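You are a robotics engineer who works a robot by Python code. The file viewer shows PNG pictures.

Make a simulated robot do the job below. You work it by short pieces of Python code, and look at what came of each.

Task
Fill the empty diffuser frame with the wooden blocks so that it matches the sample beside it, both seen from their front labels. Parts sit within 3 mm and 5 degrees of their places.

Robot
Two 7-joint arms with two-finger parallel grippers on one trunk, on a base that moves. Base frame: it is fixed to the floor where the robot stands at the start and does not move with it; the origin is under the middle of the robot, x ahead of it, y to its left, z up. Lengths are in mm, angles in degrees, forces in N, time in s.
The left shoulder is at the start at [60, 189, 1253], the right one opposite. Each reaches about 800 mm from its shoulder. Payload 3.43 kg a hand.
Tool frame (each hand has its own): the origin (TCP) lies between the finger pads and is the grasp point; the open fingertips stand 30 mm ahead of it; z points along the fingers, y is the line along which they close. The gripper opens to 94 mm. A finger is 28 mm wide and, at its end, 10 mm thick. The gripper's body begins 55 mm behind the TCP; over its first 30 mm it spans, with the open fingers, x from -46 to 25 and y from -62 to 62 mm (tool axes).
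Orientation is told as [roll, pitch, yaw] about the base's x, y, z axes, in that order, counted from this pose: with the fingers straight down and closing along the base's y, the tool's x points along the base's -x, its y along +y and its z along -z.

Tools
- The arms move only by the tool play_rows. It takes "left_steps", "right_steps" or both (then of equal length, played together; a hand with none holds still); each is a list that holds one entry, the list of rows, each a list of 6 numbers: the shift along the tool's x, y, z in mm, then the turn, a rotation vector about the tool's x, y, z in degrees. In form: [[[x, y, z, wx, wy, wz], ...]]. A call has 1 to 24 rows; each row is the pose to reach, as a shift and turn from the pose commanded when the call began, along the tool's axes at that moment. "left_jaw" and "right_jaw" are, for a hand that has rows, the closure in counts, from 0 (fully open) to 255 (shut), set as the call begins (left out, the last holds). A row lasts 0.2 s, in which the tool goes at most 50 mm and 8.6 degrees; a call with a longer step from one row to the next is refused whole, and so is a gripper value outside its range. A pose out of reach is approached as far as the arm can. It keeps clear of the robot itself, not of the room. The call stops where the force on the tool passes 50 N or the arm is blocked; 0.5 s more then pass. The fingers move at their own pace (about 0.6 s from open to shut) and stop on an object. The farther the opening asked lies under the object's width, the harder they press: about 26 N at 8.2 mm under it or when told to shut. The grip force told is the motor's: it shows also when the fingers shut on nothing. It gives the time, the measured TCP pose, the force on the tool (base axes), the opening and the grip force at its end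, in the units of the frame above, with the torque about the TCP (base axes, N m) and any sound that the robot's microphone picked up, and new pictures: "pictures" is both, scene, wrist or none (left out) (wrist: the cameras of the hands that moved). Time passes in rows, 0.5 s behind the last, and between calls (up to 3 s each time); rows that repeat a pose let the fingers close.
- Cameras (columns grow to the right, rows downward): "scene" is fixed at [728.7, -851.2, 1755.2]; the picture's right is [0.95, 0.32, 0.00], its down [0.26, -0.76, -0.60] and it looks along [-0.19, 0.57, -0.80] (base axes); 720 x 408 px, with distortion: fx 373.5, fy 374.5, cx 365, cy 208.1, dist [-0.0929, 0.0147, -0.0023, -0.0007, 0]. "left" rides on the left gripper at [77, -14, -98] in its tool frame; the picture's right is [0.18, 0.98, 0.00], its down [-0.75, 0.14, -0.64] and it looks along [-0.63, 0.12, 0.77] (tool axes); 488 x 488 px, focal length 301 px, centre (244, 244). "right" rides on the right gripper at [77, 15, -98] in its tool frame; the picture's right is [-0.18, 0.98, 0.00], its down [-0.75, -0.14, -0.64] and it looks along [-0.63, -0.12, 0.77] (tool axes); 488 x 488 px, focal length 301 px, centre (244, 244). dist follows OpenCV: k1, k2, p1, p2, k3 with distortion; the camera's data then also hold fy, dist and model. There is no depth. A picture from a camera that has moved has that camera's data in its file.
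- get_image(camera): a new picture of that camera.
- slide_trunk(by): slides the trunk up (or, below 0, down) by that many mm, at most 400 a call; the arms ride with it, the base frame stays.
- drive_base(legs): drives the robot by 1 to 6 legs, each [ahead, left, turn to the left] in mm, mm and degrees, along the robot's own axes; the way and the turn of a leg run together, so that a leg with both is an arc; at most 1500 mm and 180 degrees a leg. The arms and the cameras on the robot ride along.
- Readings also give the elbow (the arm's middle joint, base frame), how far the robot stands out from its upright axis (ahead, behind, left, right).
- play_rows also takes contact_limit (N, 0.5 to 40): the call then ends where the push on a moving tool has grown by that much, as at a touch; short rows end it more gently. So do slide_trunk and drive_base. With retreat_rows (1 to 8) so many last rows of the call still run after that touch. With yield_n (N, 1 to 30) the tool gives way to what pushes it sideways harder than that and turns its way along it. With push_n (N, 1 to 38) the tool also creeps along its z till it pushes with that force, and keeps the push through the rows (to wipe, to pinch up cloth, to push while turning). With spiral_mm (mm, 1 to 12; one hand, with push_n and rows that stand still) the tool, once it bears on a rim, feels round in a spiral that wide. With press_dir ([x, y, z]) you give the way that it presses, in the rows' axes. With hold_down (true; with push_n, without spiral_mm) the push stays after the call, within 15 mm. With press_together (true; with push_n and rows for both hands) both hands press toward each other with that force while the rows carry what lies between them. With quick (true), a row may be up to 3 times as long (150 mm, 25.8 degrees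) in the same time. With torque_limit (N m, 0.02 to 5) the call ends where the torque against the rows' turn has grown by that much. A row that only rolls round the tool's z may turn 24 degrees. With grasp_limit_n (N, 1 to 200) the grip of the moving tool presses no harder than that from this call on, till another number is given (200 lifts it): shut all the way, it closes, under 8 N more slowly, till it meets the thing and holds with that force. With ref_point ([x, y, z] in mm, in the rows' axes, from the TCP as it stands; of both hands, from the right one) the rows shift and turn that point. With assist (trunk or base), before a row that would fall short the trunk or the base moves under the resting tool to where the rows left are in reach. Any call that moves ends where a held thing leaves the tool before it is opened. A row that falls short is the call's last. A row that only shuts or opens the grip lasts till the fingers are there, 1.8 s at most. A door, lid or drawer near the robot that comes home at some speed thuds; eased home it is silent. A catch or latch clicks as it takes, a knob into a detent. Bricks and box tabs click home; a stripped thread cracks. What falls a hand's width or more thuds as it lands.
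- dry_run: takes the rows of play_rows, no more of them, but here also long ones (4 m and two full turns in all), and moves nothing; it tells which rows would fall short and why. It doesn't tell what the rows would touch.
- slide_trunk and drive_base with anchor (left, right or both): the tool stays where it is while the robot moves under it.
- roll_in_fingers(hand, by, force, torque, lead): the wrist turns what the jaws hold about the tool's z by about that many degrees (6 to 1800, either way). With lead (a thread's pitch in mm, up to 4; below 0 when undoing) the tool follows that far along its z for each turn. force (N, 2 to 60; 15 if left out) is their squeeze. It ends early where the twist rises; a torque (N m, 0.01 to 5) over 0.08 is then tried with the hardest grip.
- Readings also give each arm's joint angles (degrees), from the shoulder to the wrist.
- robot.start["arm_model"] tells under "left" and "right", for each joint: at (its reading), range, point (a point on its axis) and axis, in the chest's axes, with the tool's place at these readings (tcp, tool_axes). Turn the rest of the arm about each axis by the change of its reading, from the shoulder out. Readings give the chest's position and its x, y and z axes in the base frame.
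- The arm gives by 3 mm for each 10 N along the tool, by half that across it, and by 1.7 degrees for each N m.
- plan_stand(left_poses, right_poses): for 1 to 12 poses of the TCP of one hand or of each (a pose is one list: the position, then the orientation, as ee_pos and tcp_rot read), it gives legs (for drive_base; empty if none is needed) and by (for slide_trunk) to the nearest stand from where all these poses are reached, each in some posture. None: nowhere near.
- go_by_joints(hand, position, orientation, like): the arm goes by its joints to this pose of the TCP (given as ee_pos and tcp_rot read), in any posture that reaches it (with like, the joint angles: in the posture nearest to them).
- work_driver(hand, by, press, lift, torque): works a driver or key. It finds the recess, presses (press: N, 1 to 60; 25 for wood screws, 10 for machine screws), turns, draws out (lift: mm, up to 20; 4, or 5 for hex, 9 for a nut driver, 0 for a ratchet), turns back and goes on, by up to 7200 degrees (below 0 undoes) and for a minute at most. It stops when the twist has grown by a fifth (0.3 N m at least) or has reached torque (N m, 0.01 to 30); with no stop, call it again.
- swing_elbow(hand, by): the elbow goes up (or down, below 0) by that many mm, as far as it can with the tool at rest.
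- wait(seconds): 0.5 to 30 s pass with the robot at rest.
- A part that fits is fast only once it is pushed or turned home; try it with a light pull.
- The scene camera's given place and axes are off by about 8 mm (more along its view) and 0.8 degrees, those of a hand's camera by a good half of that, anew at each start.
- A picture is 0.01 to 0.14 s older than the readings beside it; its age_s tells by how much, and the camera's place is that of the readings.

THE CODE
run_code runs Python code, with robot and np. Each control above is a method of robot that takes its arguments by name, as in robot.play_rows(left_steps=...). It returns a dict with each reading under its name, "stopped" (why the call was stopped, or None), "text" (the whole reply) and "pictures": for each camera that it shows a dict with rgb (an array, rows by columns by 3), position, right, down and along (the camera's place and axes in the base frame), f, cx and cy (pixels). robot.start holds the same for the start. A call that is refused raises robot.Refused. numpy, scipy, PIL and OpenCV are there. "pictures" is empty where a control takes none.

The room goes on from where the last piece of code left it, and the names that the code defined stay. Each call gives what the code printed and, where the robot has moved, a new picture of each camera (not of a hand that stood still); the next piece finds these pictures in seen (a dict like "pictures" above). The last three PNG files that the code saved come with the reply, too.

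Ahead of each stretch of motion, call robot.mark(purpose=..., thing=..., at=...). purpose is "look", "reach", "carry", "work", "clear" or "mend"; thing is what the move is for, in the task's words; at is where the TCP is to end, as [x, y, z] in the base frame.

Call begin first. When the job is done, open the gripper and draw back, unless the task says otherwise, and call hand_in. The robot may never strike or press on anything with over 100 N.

Request:
begin()

```text
The code runs in /workdir/runs/start0.
clock: 0.0
left_ee_pos: [463.2, 205.3, 1139.5]
left_tcp_rot: [0.0, 0.0, 0.0]
left_contact_force: [0.5, -0.5, 1.1]
left_wrist_torque: [0.02, -0.03, 0.01]
left_opening: 93.6
left_gripper_force: 0.1
left_joint angles: [0.9, 22.6, 9.0, 103.2, -0.4, 44.6, -0.6]
left_elbow: [235.1, 192.9, 1516.4]
right_ee_pos: [322.8, -430.2, 1148.6]
right_tcp_rot: [-0.1, 0.0, -0.1]
right_contact_force: [-0.4, 0.0, -0.2]
right_wrist_torque: [0.02, 0.01, 0.05]
right_opening: 94.0
right_gripper_force: 0.1
right_joint angles: [45.2, 20.0, 3.9, 114.9, 0.9, 41.0, -45.8]
right_elbow: [165.8, -294.4, 1533.3]
trunk travel left (down, up): [-825.0, 165.0]
robot x, y, heading: [2.4, -0.2, -0.0]
stands out: [509.0, 230.0, 267.0, 492.0]
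chest position: [11.6, 8.9, 1253.6]
chest axes: [[1.0, -0.0001, -0.0096], [0.0, 1.0, -0.0076], [0.0096, 0.0076, 0.9999]]
at 0 s; pictures: scene, right, left
```

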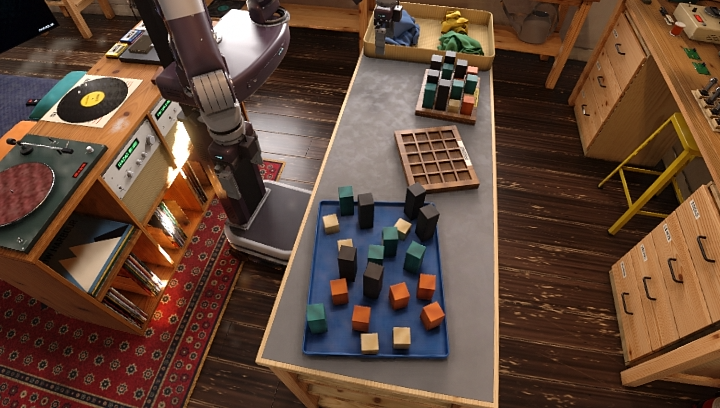

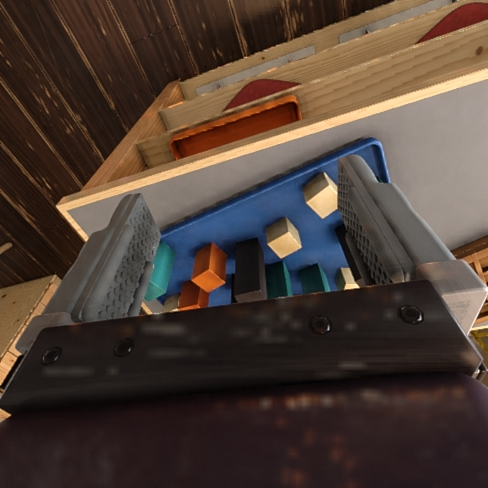

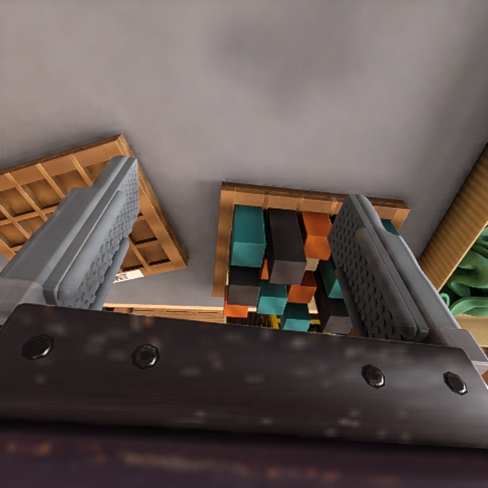

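```python
import cv2, json
from PIL import Image
print(robot.start.keys())
P=robot.start['pictures']
for k in P:
    print(k,{a:b for a,b in P[k].items() if a!='rgb'})
print(robot.start['arm_model'])
def crop(img,box,s,name):
    im=Image.fromarray(img).crop(box); im=im.resize((im.width*s,im.height*s),Image.LANCZOS); im.save(name)
sc=P['scene']['rgb']
crop(sc,(385,40,505,200),6,'a.png')
crop(sc,(290,170,470,370),5,'b.png')
crop(P['left']['rgb'],(0,100,488,360),3,'c.png')
```

```text
dict_keys(['stopped', 'text', 'clock', 'left_ee_pos', 'left_tcp_rot', 'left_contact_force', 'left_wrist_torque', 'left_opening', 'left_gripper_force', 'left_joint angles', 'left_elbow', 'right_ee_pos', 'right_tcp_rot', 'right_contact_force', 'right_wrist_torque', 'right_opening', 'right_gripper_force', 'right_joint angles', 'right_elbow', 'trunk travel left (down, up)', 'robot x, y, heading', 'stands out', 'chest position', 'chest axes', 'pictures', 'arm_model'])
scene {'position': array([ 728.7, -851.2, 1755.2]), 'right': array([0.9464, 0.3229, 0.    ]), 'down': array([ 0.259 , -0.7591, -0.5972]), 'along': array([-0.1928,  0.5652, -0.8021]), 'f': 373.5, 'cx': 365.0, 'cy': 208.1, 'fy': 374.5, 'dist': array([-0.0929,  0.0147, -0.0023, -0.0007,  0.    ]), 'model': 'radial', 'age_s': 0.05}
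right {'position': array([ 246.7, -415.8, 1246.2]), 'right': array([ 0.1852,  0.9827, -0.0036]), 'down': array([ 0.7548, -0.1399,  0.6409]), 'along': array([ 0.6293, -0.1214, -0.7677]), 'f': 300.6, 'cx': 244.0, 'cy': 244.0, 'age_s': 0.03}
left {'position': array([ 386.6,  191. , 1237.3]), 'right': array([-0.1836,  0.983 , -0.0015]), 'down': array([0.7532, 0.1416, 0.6424]), 'along': array([ 0.6318,  0.1168, -0.7663]), 'f': 300.6, 'cx': 244.0, 'cy': 244.0, 'age_s': 0.043}
{'left': {'at': [0.89, 22.63, 9.04, 103.19, -0.45, 44.62, -0.59], 'range': [[-129.0, 129.0], [-18.0, 155.0], [-26.0, 95.0], [2.0, 147.0], [-164.0, 164.0], [-115.0, 55.0], [-172.0, 172.0]], 'point': [[48.9, 180.1, -98.9], [47.9, 179.3, 1.1], [107.6, 179.2, 148.2], [219.3, 180.0, 266.2], [305.5, 181.7, 230.5], [437.1, 184.7, 102.1], [438.4, 185.6, 32.1]], 'axis': [[-0.0096, -0.0076, 0.9999], [-0.0156, 0.9999, 0.0074], [-0.0156, 0.9999, 0.0074], [-0.0156, 0.9999, 0.0074], [-0.7154, -0.0163, 0.6985], [-0.0101, 0.9999, 0.013], [-0.0186, -0.0132, 0.9997]], 'slides': [False, False, False, False, False, False, False], 'tcp': [440.9, 187.4, -102.9], 'tool_axes': [[-0.9998, 0.0004, -0.0186], [0.0001, 0.9999, 0.0132], [0.0186, 0.0132, -0.9997]]}, 'right': {'at': [45.18, 19.98, 3.94, 114.95, 0.89, 40.98, -45.82], 'range': [[-129.0, 129.0], [-18.0, 155.0], [-26.0, 95.0], [2.0, 147.0], [-164.0, 164.0], [-115.0, 55.0], [-172.0, 172.0]], 'point': [[48.9, -197.5, -101.8], [48.0, -198.3, -1.8], [84.8, -237.9, 147.5], [151.2, -307.0, 278.7], [210.2, -365.6, 236.4], [296.8, -450.4, 98.1], [298.1, -449.5, 28.1]], 'axis': [[0.0096, 0.0076, -0.9999], [0.7092, 0.7049, 0.0122], [0.7092, 0.7049, 0.0122], [0.7092, 0.7049, 0.0122], [0.471, -0.4609, -0.7522], [0.7172, 0.6965, 0.0223], [0.0188, 0.0127, -0.9997]], 'slides': [False, False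, False, False, False, False, False], 'tcp': [300.7, -447.8, -106.9], 'tool_axes': [[-0.9998, 0.0004, -0.0188], [0.0002, 0.9999, 0.0127], [0.0188, 0.0127, -0.9997]]}}
at 0 s; pictures: a.png, b.png, c.png
```

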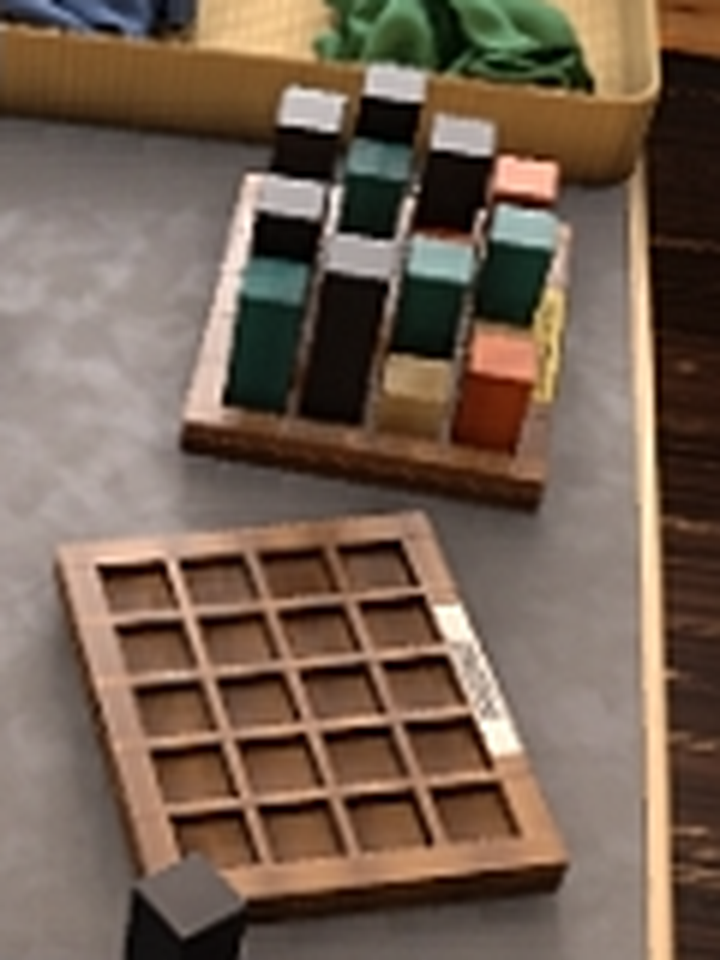

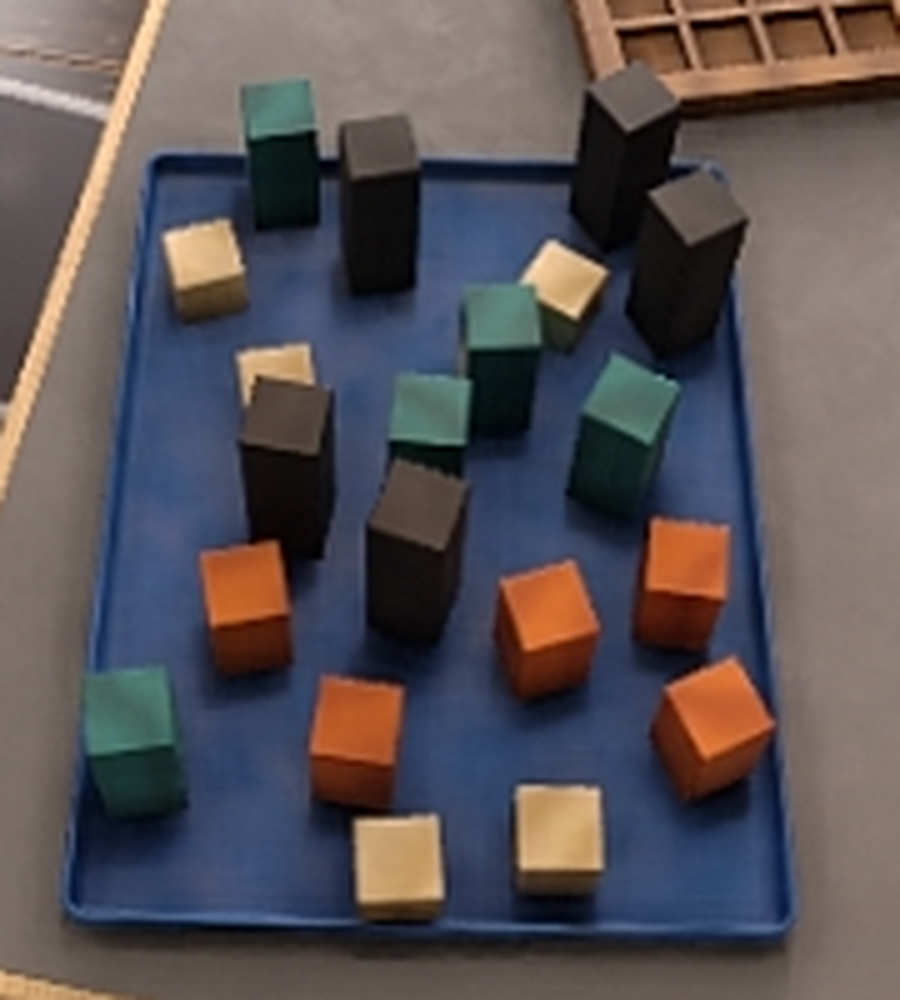

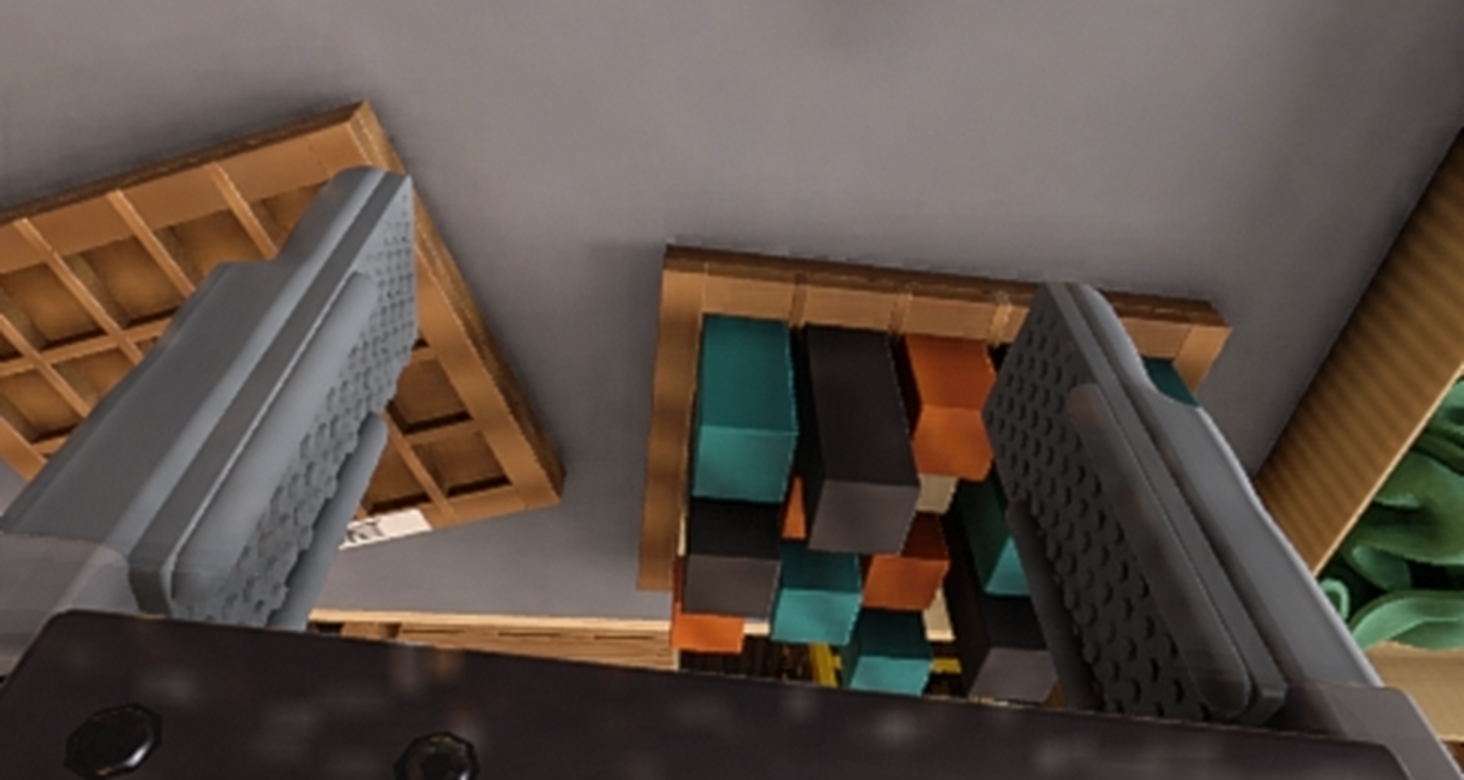

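```python
from scipy.spatial.transform import Rotation as Rot
from scipy.optimize import least_squares
from PIL import ImageDraw
np.set_printoptions(precision=2,suppress=True,linewidth=160)
def camR(c): return np.array([c['right'],c['down'],c['along']],float)
def K(c): return np.array([[c['f'],0,c['cx']],[0,c.get('fy',c['f']),c['cy']],[0,0,1.]])
def proj(c,X):
    X=np.atleast_2d(np.array(X,float)); Y=(X-c['position'])@camR(c).T
    d=np.array(c.get('dist',np.zeros(5)),float)
    p,_=cv2.projectPoints(Y.reshape(-1,1,3),np.zeros(3),np.zeros(3),K(c),d); return p.reshape(-1,2)
def ray(c,uv):
    d=np.array(c.get('dist',np.zeros(5)),float)
    n=cv2.undistortPoints(np.array(uv,float).reshape(-1,1,2),K(c),d).reshape(-1,2)
    v=np.c_[n,np.ones(len(n))]@camR(c); return v/np.linalg.norm(v,axis=1)[:,None]
def onz(c,uv,z):
    v=ray(c,uv); t=(z-c['position'][2])/v[:,2]; return c['position']+v*t[:,None]
def tri(obs):
    A=np.zeros((3,3));b=np.zeros(3)
    for c,uv in obs:
        v=ray(c,uv)[0];M=np.eye(3)-np.outer(v,v);A+=M;b+=M@c['position']
    X=np.linalg.solve(A,b)
    return X,[np.round(proj(c,X)[0]-uv,1) for c,uv in obs]
S=P['scene'];L0=P['left'];R0=P['right']
def fromcrop(box,s,p): return np.array([box[0]+(p[0]+.5)/s-.5,box[1]+(p[1]+.5)/s-.5])
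A=lambda *p: fromcrop((385,40),6,p); B=lambda *p: fromcrop((290,170),5,p); C=lambda *p: fromcrop((0,100),3,p)
print('frame far-left top',tri([(S,A(55,547)),(L0,C(352,122))]))
print('frame far-right top',tri([(S,A(424,511)),(L0,C(558,502))]))
print('sample near-left top',tri([(S,A(181,421)),(L0,C(665,266))]))
print('sample near-right top',tri([(S,A(543,481)),(L0,C(640,588))]))
print('sample far-left top',tri([(S,A(246,174)),(L0,C(1231,325))]))
print('green top corner',tri([(S,A(241,297)),(L0,C(697,426))]))
crop(R0['rgb'],(120,120,400,330),5,'a.png')
# more frames to average
ims=[robot.get_image(camera='scene') for i in range(8)]
print(ims[0].keys())
```

```text
frame far-left top (array([522.48,  76.06, 919.37]), [array([ 2.7, -0.7]), array([-3.7, -8.7])])
frame far-right top (array([703.94, 163.22, 923.22]), [array([ 0.1, -0. ]), array([-0.1, -0.1])])
sample near-left top (array([559.32, 194.41, 926.65]), [array([ 1.3, -0.7]), array([-1.5, -4. ])])
sample near-right top (array([763.24, 210.88, 922.35]), [array([-0.3,  0.3]), array([0.3, 0.9])])
sample far-left top (array([539.3 , 413.45, 947.41]), [array([-0.3,  0.4]), array([0.7, 1.4])])
green top corner (array([ 578.03,  213.41, 1001.92]), [array([ 0.4, -0.3]), array([-0.6, -1.5])])
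dict_keys(['stopped', 'text', 'taken', 'pictures'])
at 0 s; pictures: a.png
```

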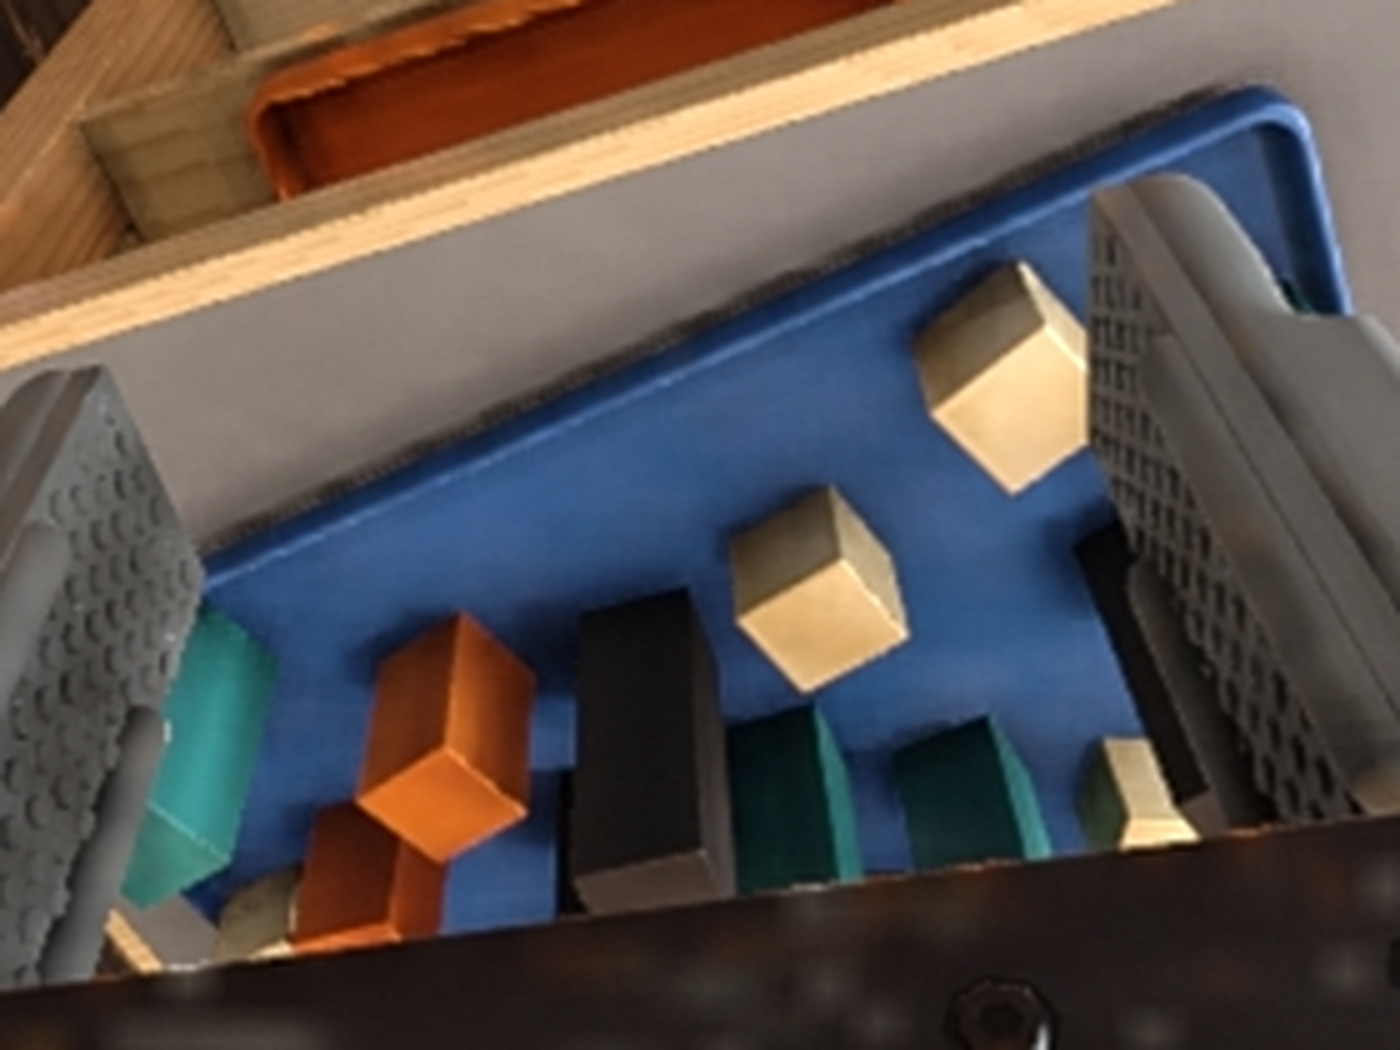

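```python
ims+= [robot.get_image(camera='scene') for i in range(8)]
avg=np.mean([i['pictures']['scene']['rgb'].astype(float) for i in ims],0)
Savg=np.clip(avg,0,255).astype(np.uint8)
def gam(img,g=0.7): return (255*(img/255.)**g).astype(np.uint8)
def cropg(img,box,s,name,grid=10,pts=None,polys=None):
    im=Image.fromarray(img).crop(box); im=im.resize((im.width*s,im.height*s),Image.BICUBIC)
    d=ImageDraw.Draw(im)
    T=lambda p:((p[0]-box[0]+.5)*s-.5,(p[1]-box[1]+.5)*s-.5)
    if polys is not None:
        for pl in polys:
            q=[T(p) for p in pl]; d.line(q,fill=(0,255,255),width=1)
    if pts is not None:
        for p in pts:
            x,y=T(p); d.ellipse((x-2,y-2,x+2,y+2),fill=(255,0,255))
    im.save(name)
cropg(gam(Savg),(300,175,450,275),9,'a.png')
cropg(gam(Savg),(300,260,450,365),9,'b.png')
cropg(gam(Savg),(390,45,500,195),9,'c.png')
```

```text
at 0 s; pictures: a.png, b.png, c.png
```

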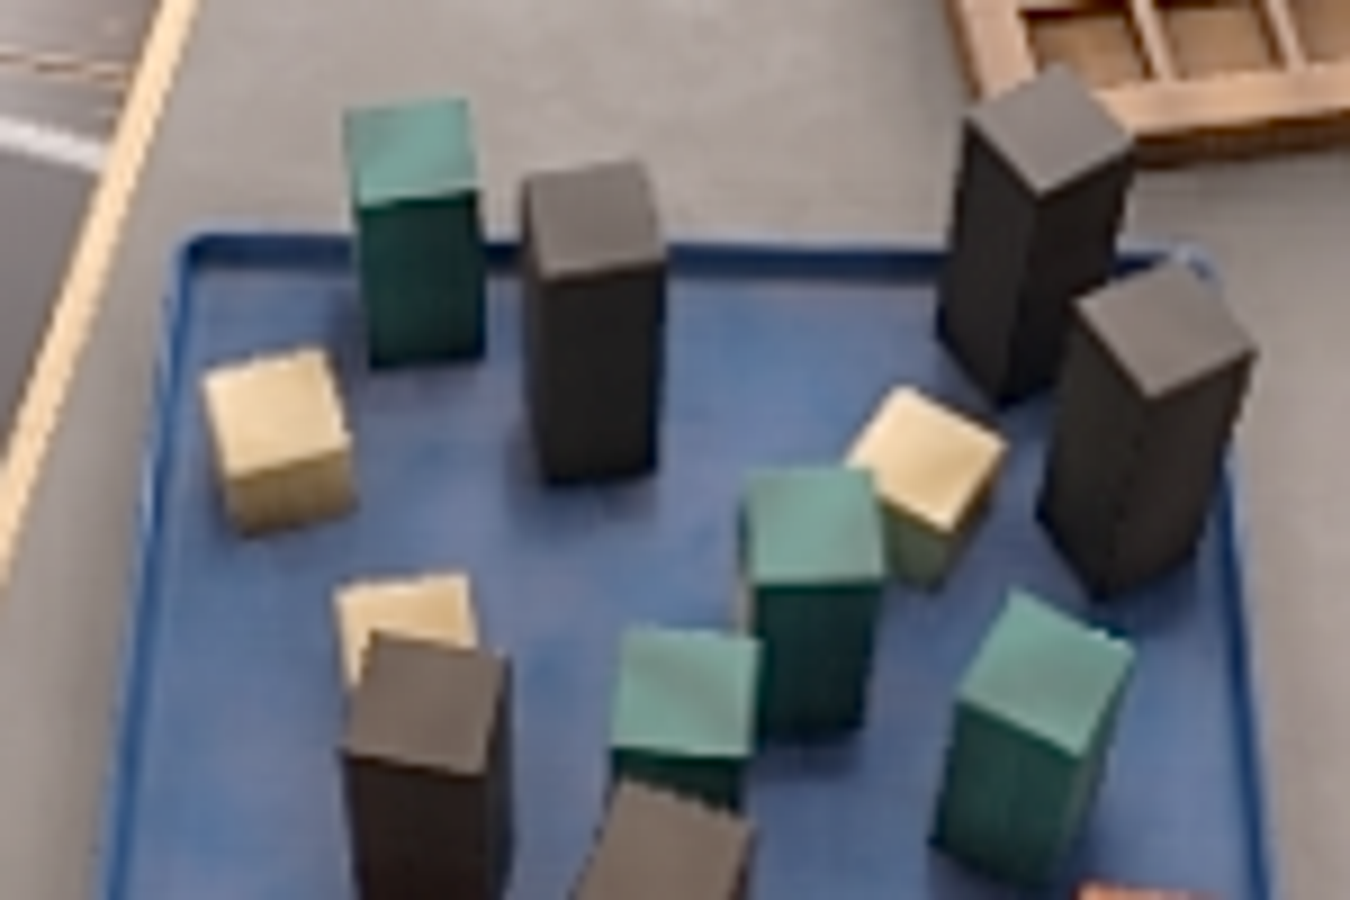

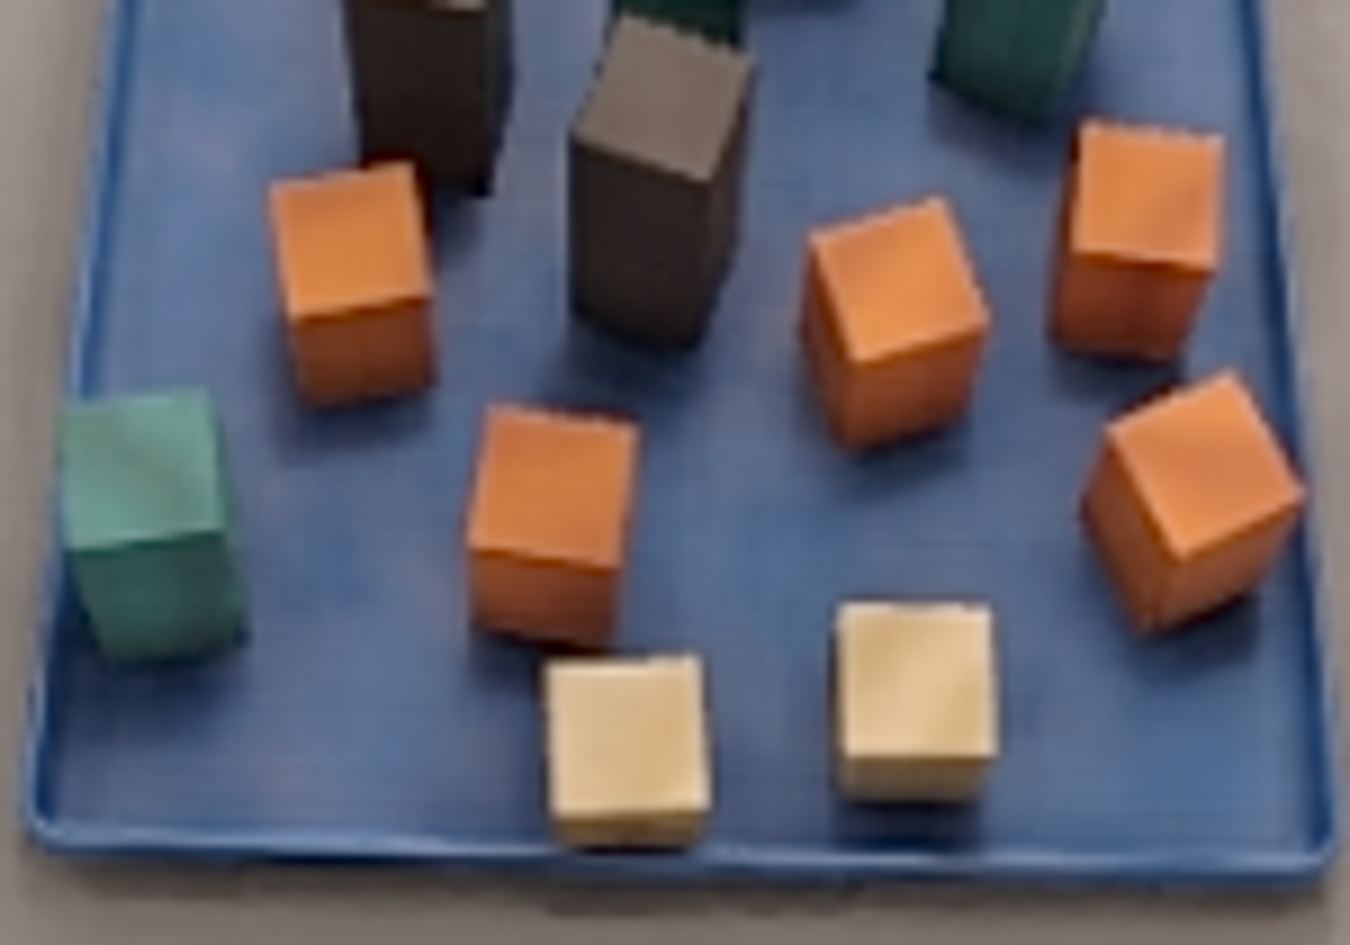

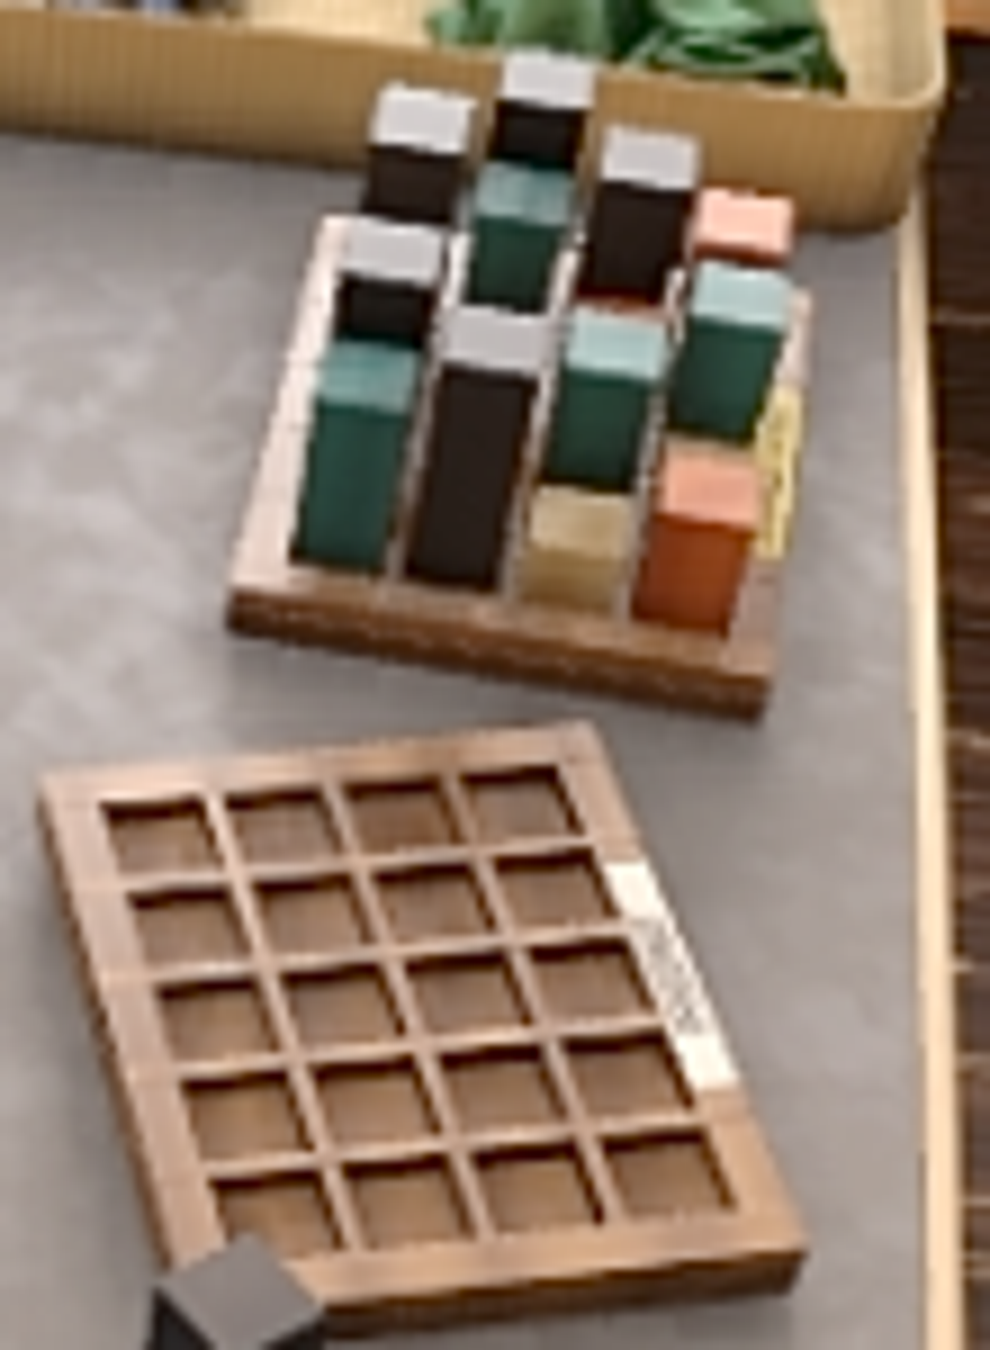

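```python
a9=lambda *p: fromcrop((300,175),9,p); b9=lambda *p: fromcrop((300,260),9,p); c9=lambda *p: fromcrop((390,45),9,p); r5=lambda *p: fromcrop((120,120),5,p)
SO={ # name:(fn,top,bottom)
'G1':(a9,[(345,108),(466,97),(478,191),(357,207)],[(372,369),(485,358)]),
'K1':(a9,[(523,175),(641,160),(667,259),(541,279)],[(546,486),(656,472)]),
'K2':(a9,[(963,119),(1057,65),(1135,135),(1040,194)],[(1002,410),(935,328)]),
'K3':(a9,[(1073,303),(1177,259),(1257,346),(1150,399)],[(1097,602),(1037,518),(1195,553)]),
'N1':(a9,[(201,375),(323,347),(350,442),(225,477)],[(243,535),(357,508)]),
'N2':(a9,[(901,384),(1008,443),(949,531),(842,468)],[(930,592)]),
'G2':(a9,[(745,470),(868,466),(884,579),(751,584)],[(862,729)]),
'N3':(a9,[(333,590),(467,571),(487,680),(352,702)],[]),
'K4':(a9,[(373,631),(510,655),(485,773),(343,750)],[(490,961)]),
'G3':(a9,[(625,625),(760,636),(752,758),(613,745)],[]),
'G4':(a9,[(1015,590),(1137,646),(1079,758),(956,695)],[(930,843),(1040,895)]),
'K5':(b9,[(622,12),(755,58),(707,182),(571,134)],[(571,313),(692,356)]),
'O1':(b9,[(270,185),(412,160),(432,293),(291,320)],[(307,411),(436,386)]),
'O2':(b9,[(809,236),(942,195),(990,320),(853,365)],[(845,453),(968,410)]),
'O3':(b9,[(1081,119),(1224,135),(1217,267),(1070,247)],[(1050,347),(1179,366)]),
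'O4':(b9,[(1105,427),(1232,369),(1306,492),(1179,560)],[(1143,638),(1080,517)]),
'O5':(b9,[(487,404),(640,424),(619,568),(467,546)],[(472,628),(610,650)]),
'G5':(b9,[(62,405),(209,388),(224,531),(70,552)],[(110,665),(246,646)]),
'N4':(b9,[(545,660),(701,654),(711,808),(554,814)],[(558,853),(703,848)]),
'N5':(b9,[(838,603),(991,602),(998,756),(842,756)],[(838,803),(982,803)])}
RO={'N1':([(1047,316),(929,415),(1013,494)],[(1022,260),(917,345)]),
'N3':([(842,556),(737,621),(806,694),(910,636)],[(832,485),(730,542)]),
'O1':([(444,747),(357,803),(442,864),(528,815)],[(463,612),(537,680),(381,663)]),
'K4':([(700,848),(573,880)],[(688,588),(581,612)]),
'G3':([],[(815,703)]),'G2':([],[(990,716),(893,751)]),'G5':([(232,864)],[(277,658)])}
print(tri([(S,a9(201,375)),(R0,r5(1047,316))]),tri([(S,a9(333,590)),(R0,r5(842,556))]),tri([(S,b9(270,185)),(R0,r5(444,747))]),tri([(S,a9(373,631)),(R0,r5(700,848))]))
for n,(f,t,b) in SO.items():
    z={'N':935,'O':960,'G':985,'K':1010}[n[0]]
    X=onz(S,[f(*p) for p in t],z); e=np.roll(X,-1,0)-X
    print(n,X.mean(0),np.linalg.norm(e,axis=1),np.degrees(np.arctan2(e[:,1],e[:,0]))%90)
```

```text
(array([ 430.55, -346.75,  939.81]), [array([-1.5,  1.9]), array([5.4, 2.2])]) (array([ 493.71, -399.96,  935.39]), [array([-1.4,  1.6]), array([3.9, 1.7])]) (array([ 523.65, -515.56,  953.67]), [array([-1.1,  0.9]), array([2.2, 1. ])]) (array([ 526.59, -444.74, 1000.5 ]), [array([-1.6,  1.8]), array([4.2, 2. ])])
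G1 [ 475.92 -272.66  985.  ] [36.29 36.11 35.7  37.88] [25.59 25.68 28.43 26.63]
K1 [ 541.12 -297.81 1010.  ] [34.05 36.12 35.78 37.35] [28.1  29.89 30.08 27.2 ]
K2 [ 654.8  -224.37 1010.  ] [35.45 33.31 36.33 34.07] [54.13 56.43 55.38 54.91]
K3 [ 702.4  -282.83 1010.  ] [34.16 35.53 35.97 37.18] [45.41 51.17 48.26 48.2 ]
N1 [ 456.   -341.17  935.  ] [37.58 35.84 38.25 37.83] [34.85 34.36 37.81 33.45]
N2 [ 643.46 -294.72  935.  ] [37.25 36.38 37.29 35.62] [73.88 76.59 72.7  76.6 ]
G2 [ 625.43 -360.15  985.  ] [34.03 36.69 35.96 36.84] [21.   22.82 21.26 19.8 ]
N3 [ 521.4  -400.97  935.  ] [38.79 36.61 38.36 37.4 ] [28.4  28.88 29.57 29.54]
K4 [ 551.59 -459.04 1010.  ] [36.16 34.75 36.5  35.45] [7.47 9.22 8.58 8.65]
G3 [ 609.25 -420.58  985.  ] [36.12 36.99 36.35 36.57] [13.37 13.94 12.7  13.58]
G4 [ 697.71 -384.63  985.  ] [35.95 38.42 36.31 37.03] [79.52 80.3  77.33 79.81]
K5 [ 622.43 -482.46 1010.  ] [35.45 36.04 35.5  36.1 ] [87.37 88.37 87.49 88.28]
O1 [ 552.19 -522.51  960.  ] [37.31 37.73 36.25 38.15] [30.03 28.28 30.72 29.89]
O2 [ 688.13 -487.82  960.  ] [36.68 36.16 37.2  36.58] [36.91 35.13 37.52 34.34]
O3 [ 742.95 -443.87  960.  ] [37.6  37.8  37.79 36.88] [11.32 10.05  9.91  9.74]
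O4 [ 773.76 -510.84  960.  ] [36.59 35.71 37.15 37.51] [43.08 43.58 45.85 42.77]
O5 [ 622.81 -567.8   960.  ] [38.42 37.2  37.33 36.81] [10.99 10.53 10.37 12.22]
G5 [ 531.78 -604.95  985.  ] [35.61 36.3  36.44 36.99] [26.27 28.01 27.38 26.69]
N4 [ 657.42 -612.78  935.  ] [38.44 37.81 37.75 37.77] [21.01 21.49 20.93 22.54]
N5 [ 720.51 -577.28  935.  ] [38.11 38.41 37.89 38.12] [18.83 17.72 18.4  18.04]
at 0 s; pictures: none, as the robot has not moved
```

```python
src=r'''
import numpy as np, cv2
from scipy.spatial.transform import Rotation as Rot
from scipy.optimize import least_squares
def rz(a):
    a=np.radians(a);c,s=np.cos(a),np.sin(a);return np.array([[c,-s,0],[s,c,0],[0,0,1.]])
def corr(c,d):
    R=np.array([c['right'],c['down'],c['along']],float)
    u,_,vt=np.linalg.svd(R);R=u@vt
    R2=Rot.from_rotvec(np.radians(d[3:6])).as_matrix()@R
    o=dict(c);o['position']=np.array(c['position'],float)+d[:3]@R;o['right'],o['down'],o['along']=R2
    return o
def pj(c,X):
    Y=(np.atleast_2d(X)-c['position'])@np.array([c['right'],c['down'],c['along']]).T
    x=Y[:,0]/Y[:,2];y=Y[:,1]/Y[:,2]
    if 'dist' in c:
        k1,k2,p1,p2,k3=c['dist'];r2=x*x+y*y;g=1+k1*r2+k2*r2*r2+k3*r2**3
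        x,y=x*g+2*p1*x*y+p2*(r2+2*x*x),y*g+p1*(r2+2*y*y)+2*p2*x*y
    return np.c_[c['f']*x+c['cx'],c.get('fy',c['f'])*y+c['cy']]
'''
exec(src)
SQ=np.array([[1,1],[-1,1],[-1,-1],[1,-1]])*.5
M={'w':np.array([36.]),'z0':np.array([905.]),'H':np.array([35.,55,80,105]),
   'cS':np.zeros(6),'cL':np.zeros(6),'cR':np.zeros(6),
   'F':np.array([660.,10,25]),'SM':np.array([650.,320,4]),'fd':np.array([44.,38,922,103,125])} # pitch,pocket,ztop,hx,hy
HI={'N':0,'O':1,'G':2,'K':3}
for n,(f,t,b) in SO.items():
    z={'N':935,'O':960,'G':985,'K':1010}[n[0]]
    X=onz(S,[f(*p) for p in t],z); e=np.roll(X,-1,0)-X
    ang=np.degrees(np.angle(np.exp(4j*np.arctan2(e[:,1],e[:,0])).sum())/4)
    M[n]=np.array([*X.mean(0)[:2],ang])
def bpts(M,n,loc):  # loc: (N,3) unit coords x,y in +-.5, z in 0..1
    loc=np.atleast_2d(loc);x,y,a=M[n][:3]
    return (loc*np.array([M['w'][0],M['w'][0],M['H'][HI[n[0]]]]))@rz(a).T+np.array([x,y,M['z0'][0]])
def fpts(M,n,loc):  # loc: (N,7): i,j cell offsets, pocket units u,v, outer units a,b, dz
    loc=np.atleast_2d(loc);p,pw,zt,hx,hy=M['fd'];x,y,a=M[n]
    q=np.c_[loc[:,0]*p+loc[:,2]*pw+loc[:,4]*hx,loc[:,1]*p+loc[:,3]*pw+loc[:,5]*hy,loc[:,6]]
    return q@rz(a).T+np.array([x,y,zt])
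def opts(M,n,loc): return fpts(M,n,loc) if n in('F','SM') else bpts(M,n,loc)
V={'S':(S,'cS'),'L0':(L0,'cL'),'R0':(R0,'cR')}
def cam(M,v): return corr(V[v][0],M[V[v][1]])
PO=[]
def assoc(v,n,uv,lev,off=(0,0)):
    loc=np.c_[SQ,np.full(4,lev)];d=np.linalg.norm(pj(cam(M,v),bpts(M,n,loc))+off-uv,axis=1);PO.append((v,n,loc[d.argmin()],uv))
for n,(f,t,b) in SO.items():
    for p in t: assoc('S',n,f(*p),1)
    for p in b: assoc('S',n,f(*p),0)
for n,(t,b) in RO.items():
    for p in t: assoc('R0',n,r5(*p),1,(-7,-3))
    for p in b: assoc('R0',n,r5(*p),0,(-7,-3))
def pk(i,j,u,v): return np.array([i-1.5,j-2,u*.5,v*.5,0,0,0.])
def oc(a,b,dz=0): return np.array([0,0,0,0,a,b,dz*1.])
for l,p in [(pk(0,4,-1,1),(101,802)),(pk(0,4,1,1),(203,793)),(pk(0,4,1,-1),(221,868)),(pk(0,4,-1,-1),(120,877)),(pk(3,4,-1,1),(456,771)),(pk(3,4,1,1),(560,763)),(pk(3,4,1,-1),(587,836)),(pk(3,4,-1,-1),(482,845)),
 (pk(0,0,-1,1),(207,1181)),(pk(0,0,1,1),(323,1168)),(pk(3,0,-1,1),(600,1136)),(pk(3,0,1,1),(712,1124)),(pk(3,0,1,-1),(743,1213)),(pk(3,0,-1,-1),(627,1226)),(oc(-1,1),(38,773)),(oc(1,1),(588,720)),(oc(1,-1),(809,1248))]: PO.append(('S','F',l,c9(*p)))
for l,p in [(oc(-1,-1),(229,589)),(oc(1,-1),(773,677)),(oc(-1,1),(322,215)),(oc(1,1),(813,292))]: PO.append(('S','SM',l,c9(*p)))
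for l,p in [(oc(-1,1),(352,122)),(oc(1,1),(558,502)),(pk(3,4,1,1),(510,483))]: PO.append(('L0','F',l,C(*p)))
for l,p in [(oc(-1,-1),(665,266)),(oc(1,-1),(640,588)),(oc(-1,1),(1231,325))]: PO.append(('L0','SM',l,C(*p)))
def solve(M,keys,resfn,**kw):
    x0=np.concatenate([M[k] for k in keys]);idx=np.cumsum([0]+[len(M[k]) for k in keys])
    def un(x):
        m=dict(M)
        for i,k in enumerate(keys): m[k]=x[idx[i]:idx[i+1]]
        return m
    r=least_squares(lambda x:resfn(un(x)),x0,**kw); return un(r.x),r
def prior(m): return np.r_[m['cS']/[6,6,8,.6,.6,.6],m['cL']/[3,3,3,.35,.35,.35],m['cR']/[3,3,3,.35,.35,.35]]
def resP(m):
    cs={v:cam(m,v) for v in set(o[0] for o in PO)}
    return np.r_[np.concatenate([(pj(cs[v],opts(m,n,l))[0]-uv)/.6 for v,n,l,uv in PO]),prior(m)]
M,r=solve(M,list(M),resP,loss='soft_l1')
for k in M: print(k,M[k])
for o,e in zip(PO,r.fun[:-18].reshape(-1,2)*.6):
    if np.abs(e).max()>1: print(o[:3],e)
```

```text
w [36.9]
z0 [871.15]
H [ 36.92  62.62  86.26 109.85]
cS [ 4.36 17.33  3.24  0.62 -0.77 -0.58]
cL [-0.03 -0.49 -0.62 -0.31 -0.13 -0.04]
cR [ 0.65  0.27 -1.2   0.35 -0.04 -0.03]
F [696.03  -2.64  25.83]
SM [681.92 335.2    3.93]
fd [ 45.86  38.95 886.92 107.04 130.33]
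G1 [ 496.92 -279.3    25.71]
K1 [ 561.54 -303.87   27.95]
K2 [ 678.12 -230.49  -36.9 ]
K3 [ 725.33 -290.35  -42.31]
N1 [ 476.7  -349.35   34.73]
N2 [ 665.84 -304.78  -16.25]
G2 [ 646.38 -368.76   19.82]
N3 [ 541.07 -410.56   27.43]
K4 [ 569.24 -466.92    7.93]
G3 [ 628.82 -430.08   13.  ]
G4 [ 719.04 -394.52  -11.45]
K5 [ 640.78 -491.56   -2.9 ]
O1 [ 569.82 -532.76   28.37]
O2 [ 708.12 -499.55   35.9 ]
O3 [ 764.45 -456.59    9.68]
O4 [ 794.47 -524.13   42.99]
O5 [ 640.31 -579.84    9.66]
G5 [ 547.01 -615.31   25.99]
N4 [ 675.13 -625.78   20.47]
N5 [ 739.85 -591.31   17.63]
('R0', 'N1', array([-0.5,  0.5,  1. ])) [0.33 1.87]
('R0', 'G5', array([0.5, 0.5, 0. ])) [0.93 1.08]
at 0 s; pictures: none, as the robot has not moved
```

```python
PAT=['GKOKG','KONGK','NGOKN','ONGNO']
def cell(M,n,i,j): return fpts(M,n,pk(i,j,0,0))[0]
BL=[n for n in SO]
# box = (name, centre xy, yaw, half x, half y, zlo, zhi)
STATE={n:'tray' for n in BL}
def boxes(M,state,pd=8):
    out=[];w=M['w'][0]/2
    for n,s in state.items():
        if s=='tray': out.append((n,M[n][:2],M[n][2],w,w,M['z0'][0],M['z0'][0]+M['H'][HI[n[0]]]))
        elif isinstance(s,tuple):
            c=cell(M,'F',*s);out.append((n,c[:2],M['F'][2],w,w,c[2]-pd,c[2]-pd+M['H'][HI[n[0]]]))
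    for i in range(4):
        for j in range(5):
            c=cell(M,'SM',i,j);out.append(('s%d%d'%(i,j),c[:2],M['SM'][2],w,w,c[2]-pd,c[2]-pd+M['H'][HI[PAT[i][j]]]))
    for n in('F','SM'): out.append((n,M[n][:2],M[n][2],M['fd'][3],M['fd'][4],M['fd'][2]-18,M['fd'][2]))
    return out
def occl(c,X,bx,grow=0.,skip=None):
    o=np.array(c['position']);X=np.atleast_2d(X);hid=np.zeros(len(X),bool)
    for n,xy,a,hx,hy,z1,z2 in bx:
        g=-0.15 if (n==skip or n in('F','SM')) else grow
        R=rz(a);cc=np.array([*xy,(z1+z2)/2]);h=np.array([hx,hy,(z2-z1)/2])+g
        p=(o-cc)@R;d=(X-o)@R
        with np.errstate(all='ignore'):
            t1=(-h-p)/d;t2=(h-p)/d
        tn=np.minimum(t1,t2).max(1);tf=np.maximum(t1,t2).min(1)
        hid|=(tn<tf)&(tn<0.9999)&(tf>0)
    return hid
def boxedges(b):
    n,xy,a,hx,hy,z1,z2=b;q=(np.c_[SQ*2*[hx,hy],np.zeros(4)]@rz(a).T)+[*xy,0];E=[]
    for k in range(4):
        E+=[(q[k]+[0,0,z2],q[(k+1)%4]+[0,0,z2]),(q[k]+[0,0,z1],q[(k+1)%4]+[0,0,z1]),(q[k]+[0,0,z1],q[k]+[0,0,z2])]
    return E
def overlay(c,img,M,state,box,s,name,g=.75,pts=None,extra=[]):
    bx=boxes(M,state);E=[]
    for b in bx: E+=[(b[0],e) for e in boxedges(b)]
    for i in range(4):
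        for j in range(5):
            q=fpts(M,'F',np.array([pk(i,j,*(u*2)) for u in SQ]));E+=[('F',(q[k],q[(k+1)%4])) for k in range(4)]
    E+=[('x',e) for e in extra]
    im=Image.fromarray(gam(img,g)).crop(box);im=im.resize((im.width*s,im.height*s),Image.BICUBIC);d=ImageDraw.Draw(im)
    t=np.linspace(0,1,25)[:,None]
    for n,(p,q) in E:
        X=p+(q-p)*t
        if ((X-c['position'])@c['along']).min()<20: continue
        h=occl(c,X,bx,-.15);u=(pj(c,X)-box[:2]+.5)*s-.5
        for x,y in u[~h]: d.ellipse((x-1,y-1,x+.6,y+.6),fill=(0,255,255) if n!='x' else (255,255,0))
    if pts is not None:
        for x,y in (np.array(pts)-box[:2]+.5)*s-.5: d.ellipse((x-1.5,y-1.5,x+1.5,y+1.5),fill=(255,0,255))
    im.save(name)
overlay(cam(M,'S'),Savg,M,STATE,(390,45,500,195),8,'a.png')
overlay(cam(M,'L0'),L0['rgb'],M,STATE,(0,110,440,350),3,'b.png')
overlay(cam(M,'R0'),R0['rgb'],M,STATE,(120,120,400,330),4,'c.png')
```

```text
at 0 s; pictures: a.png, b.png, c.png
```

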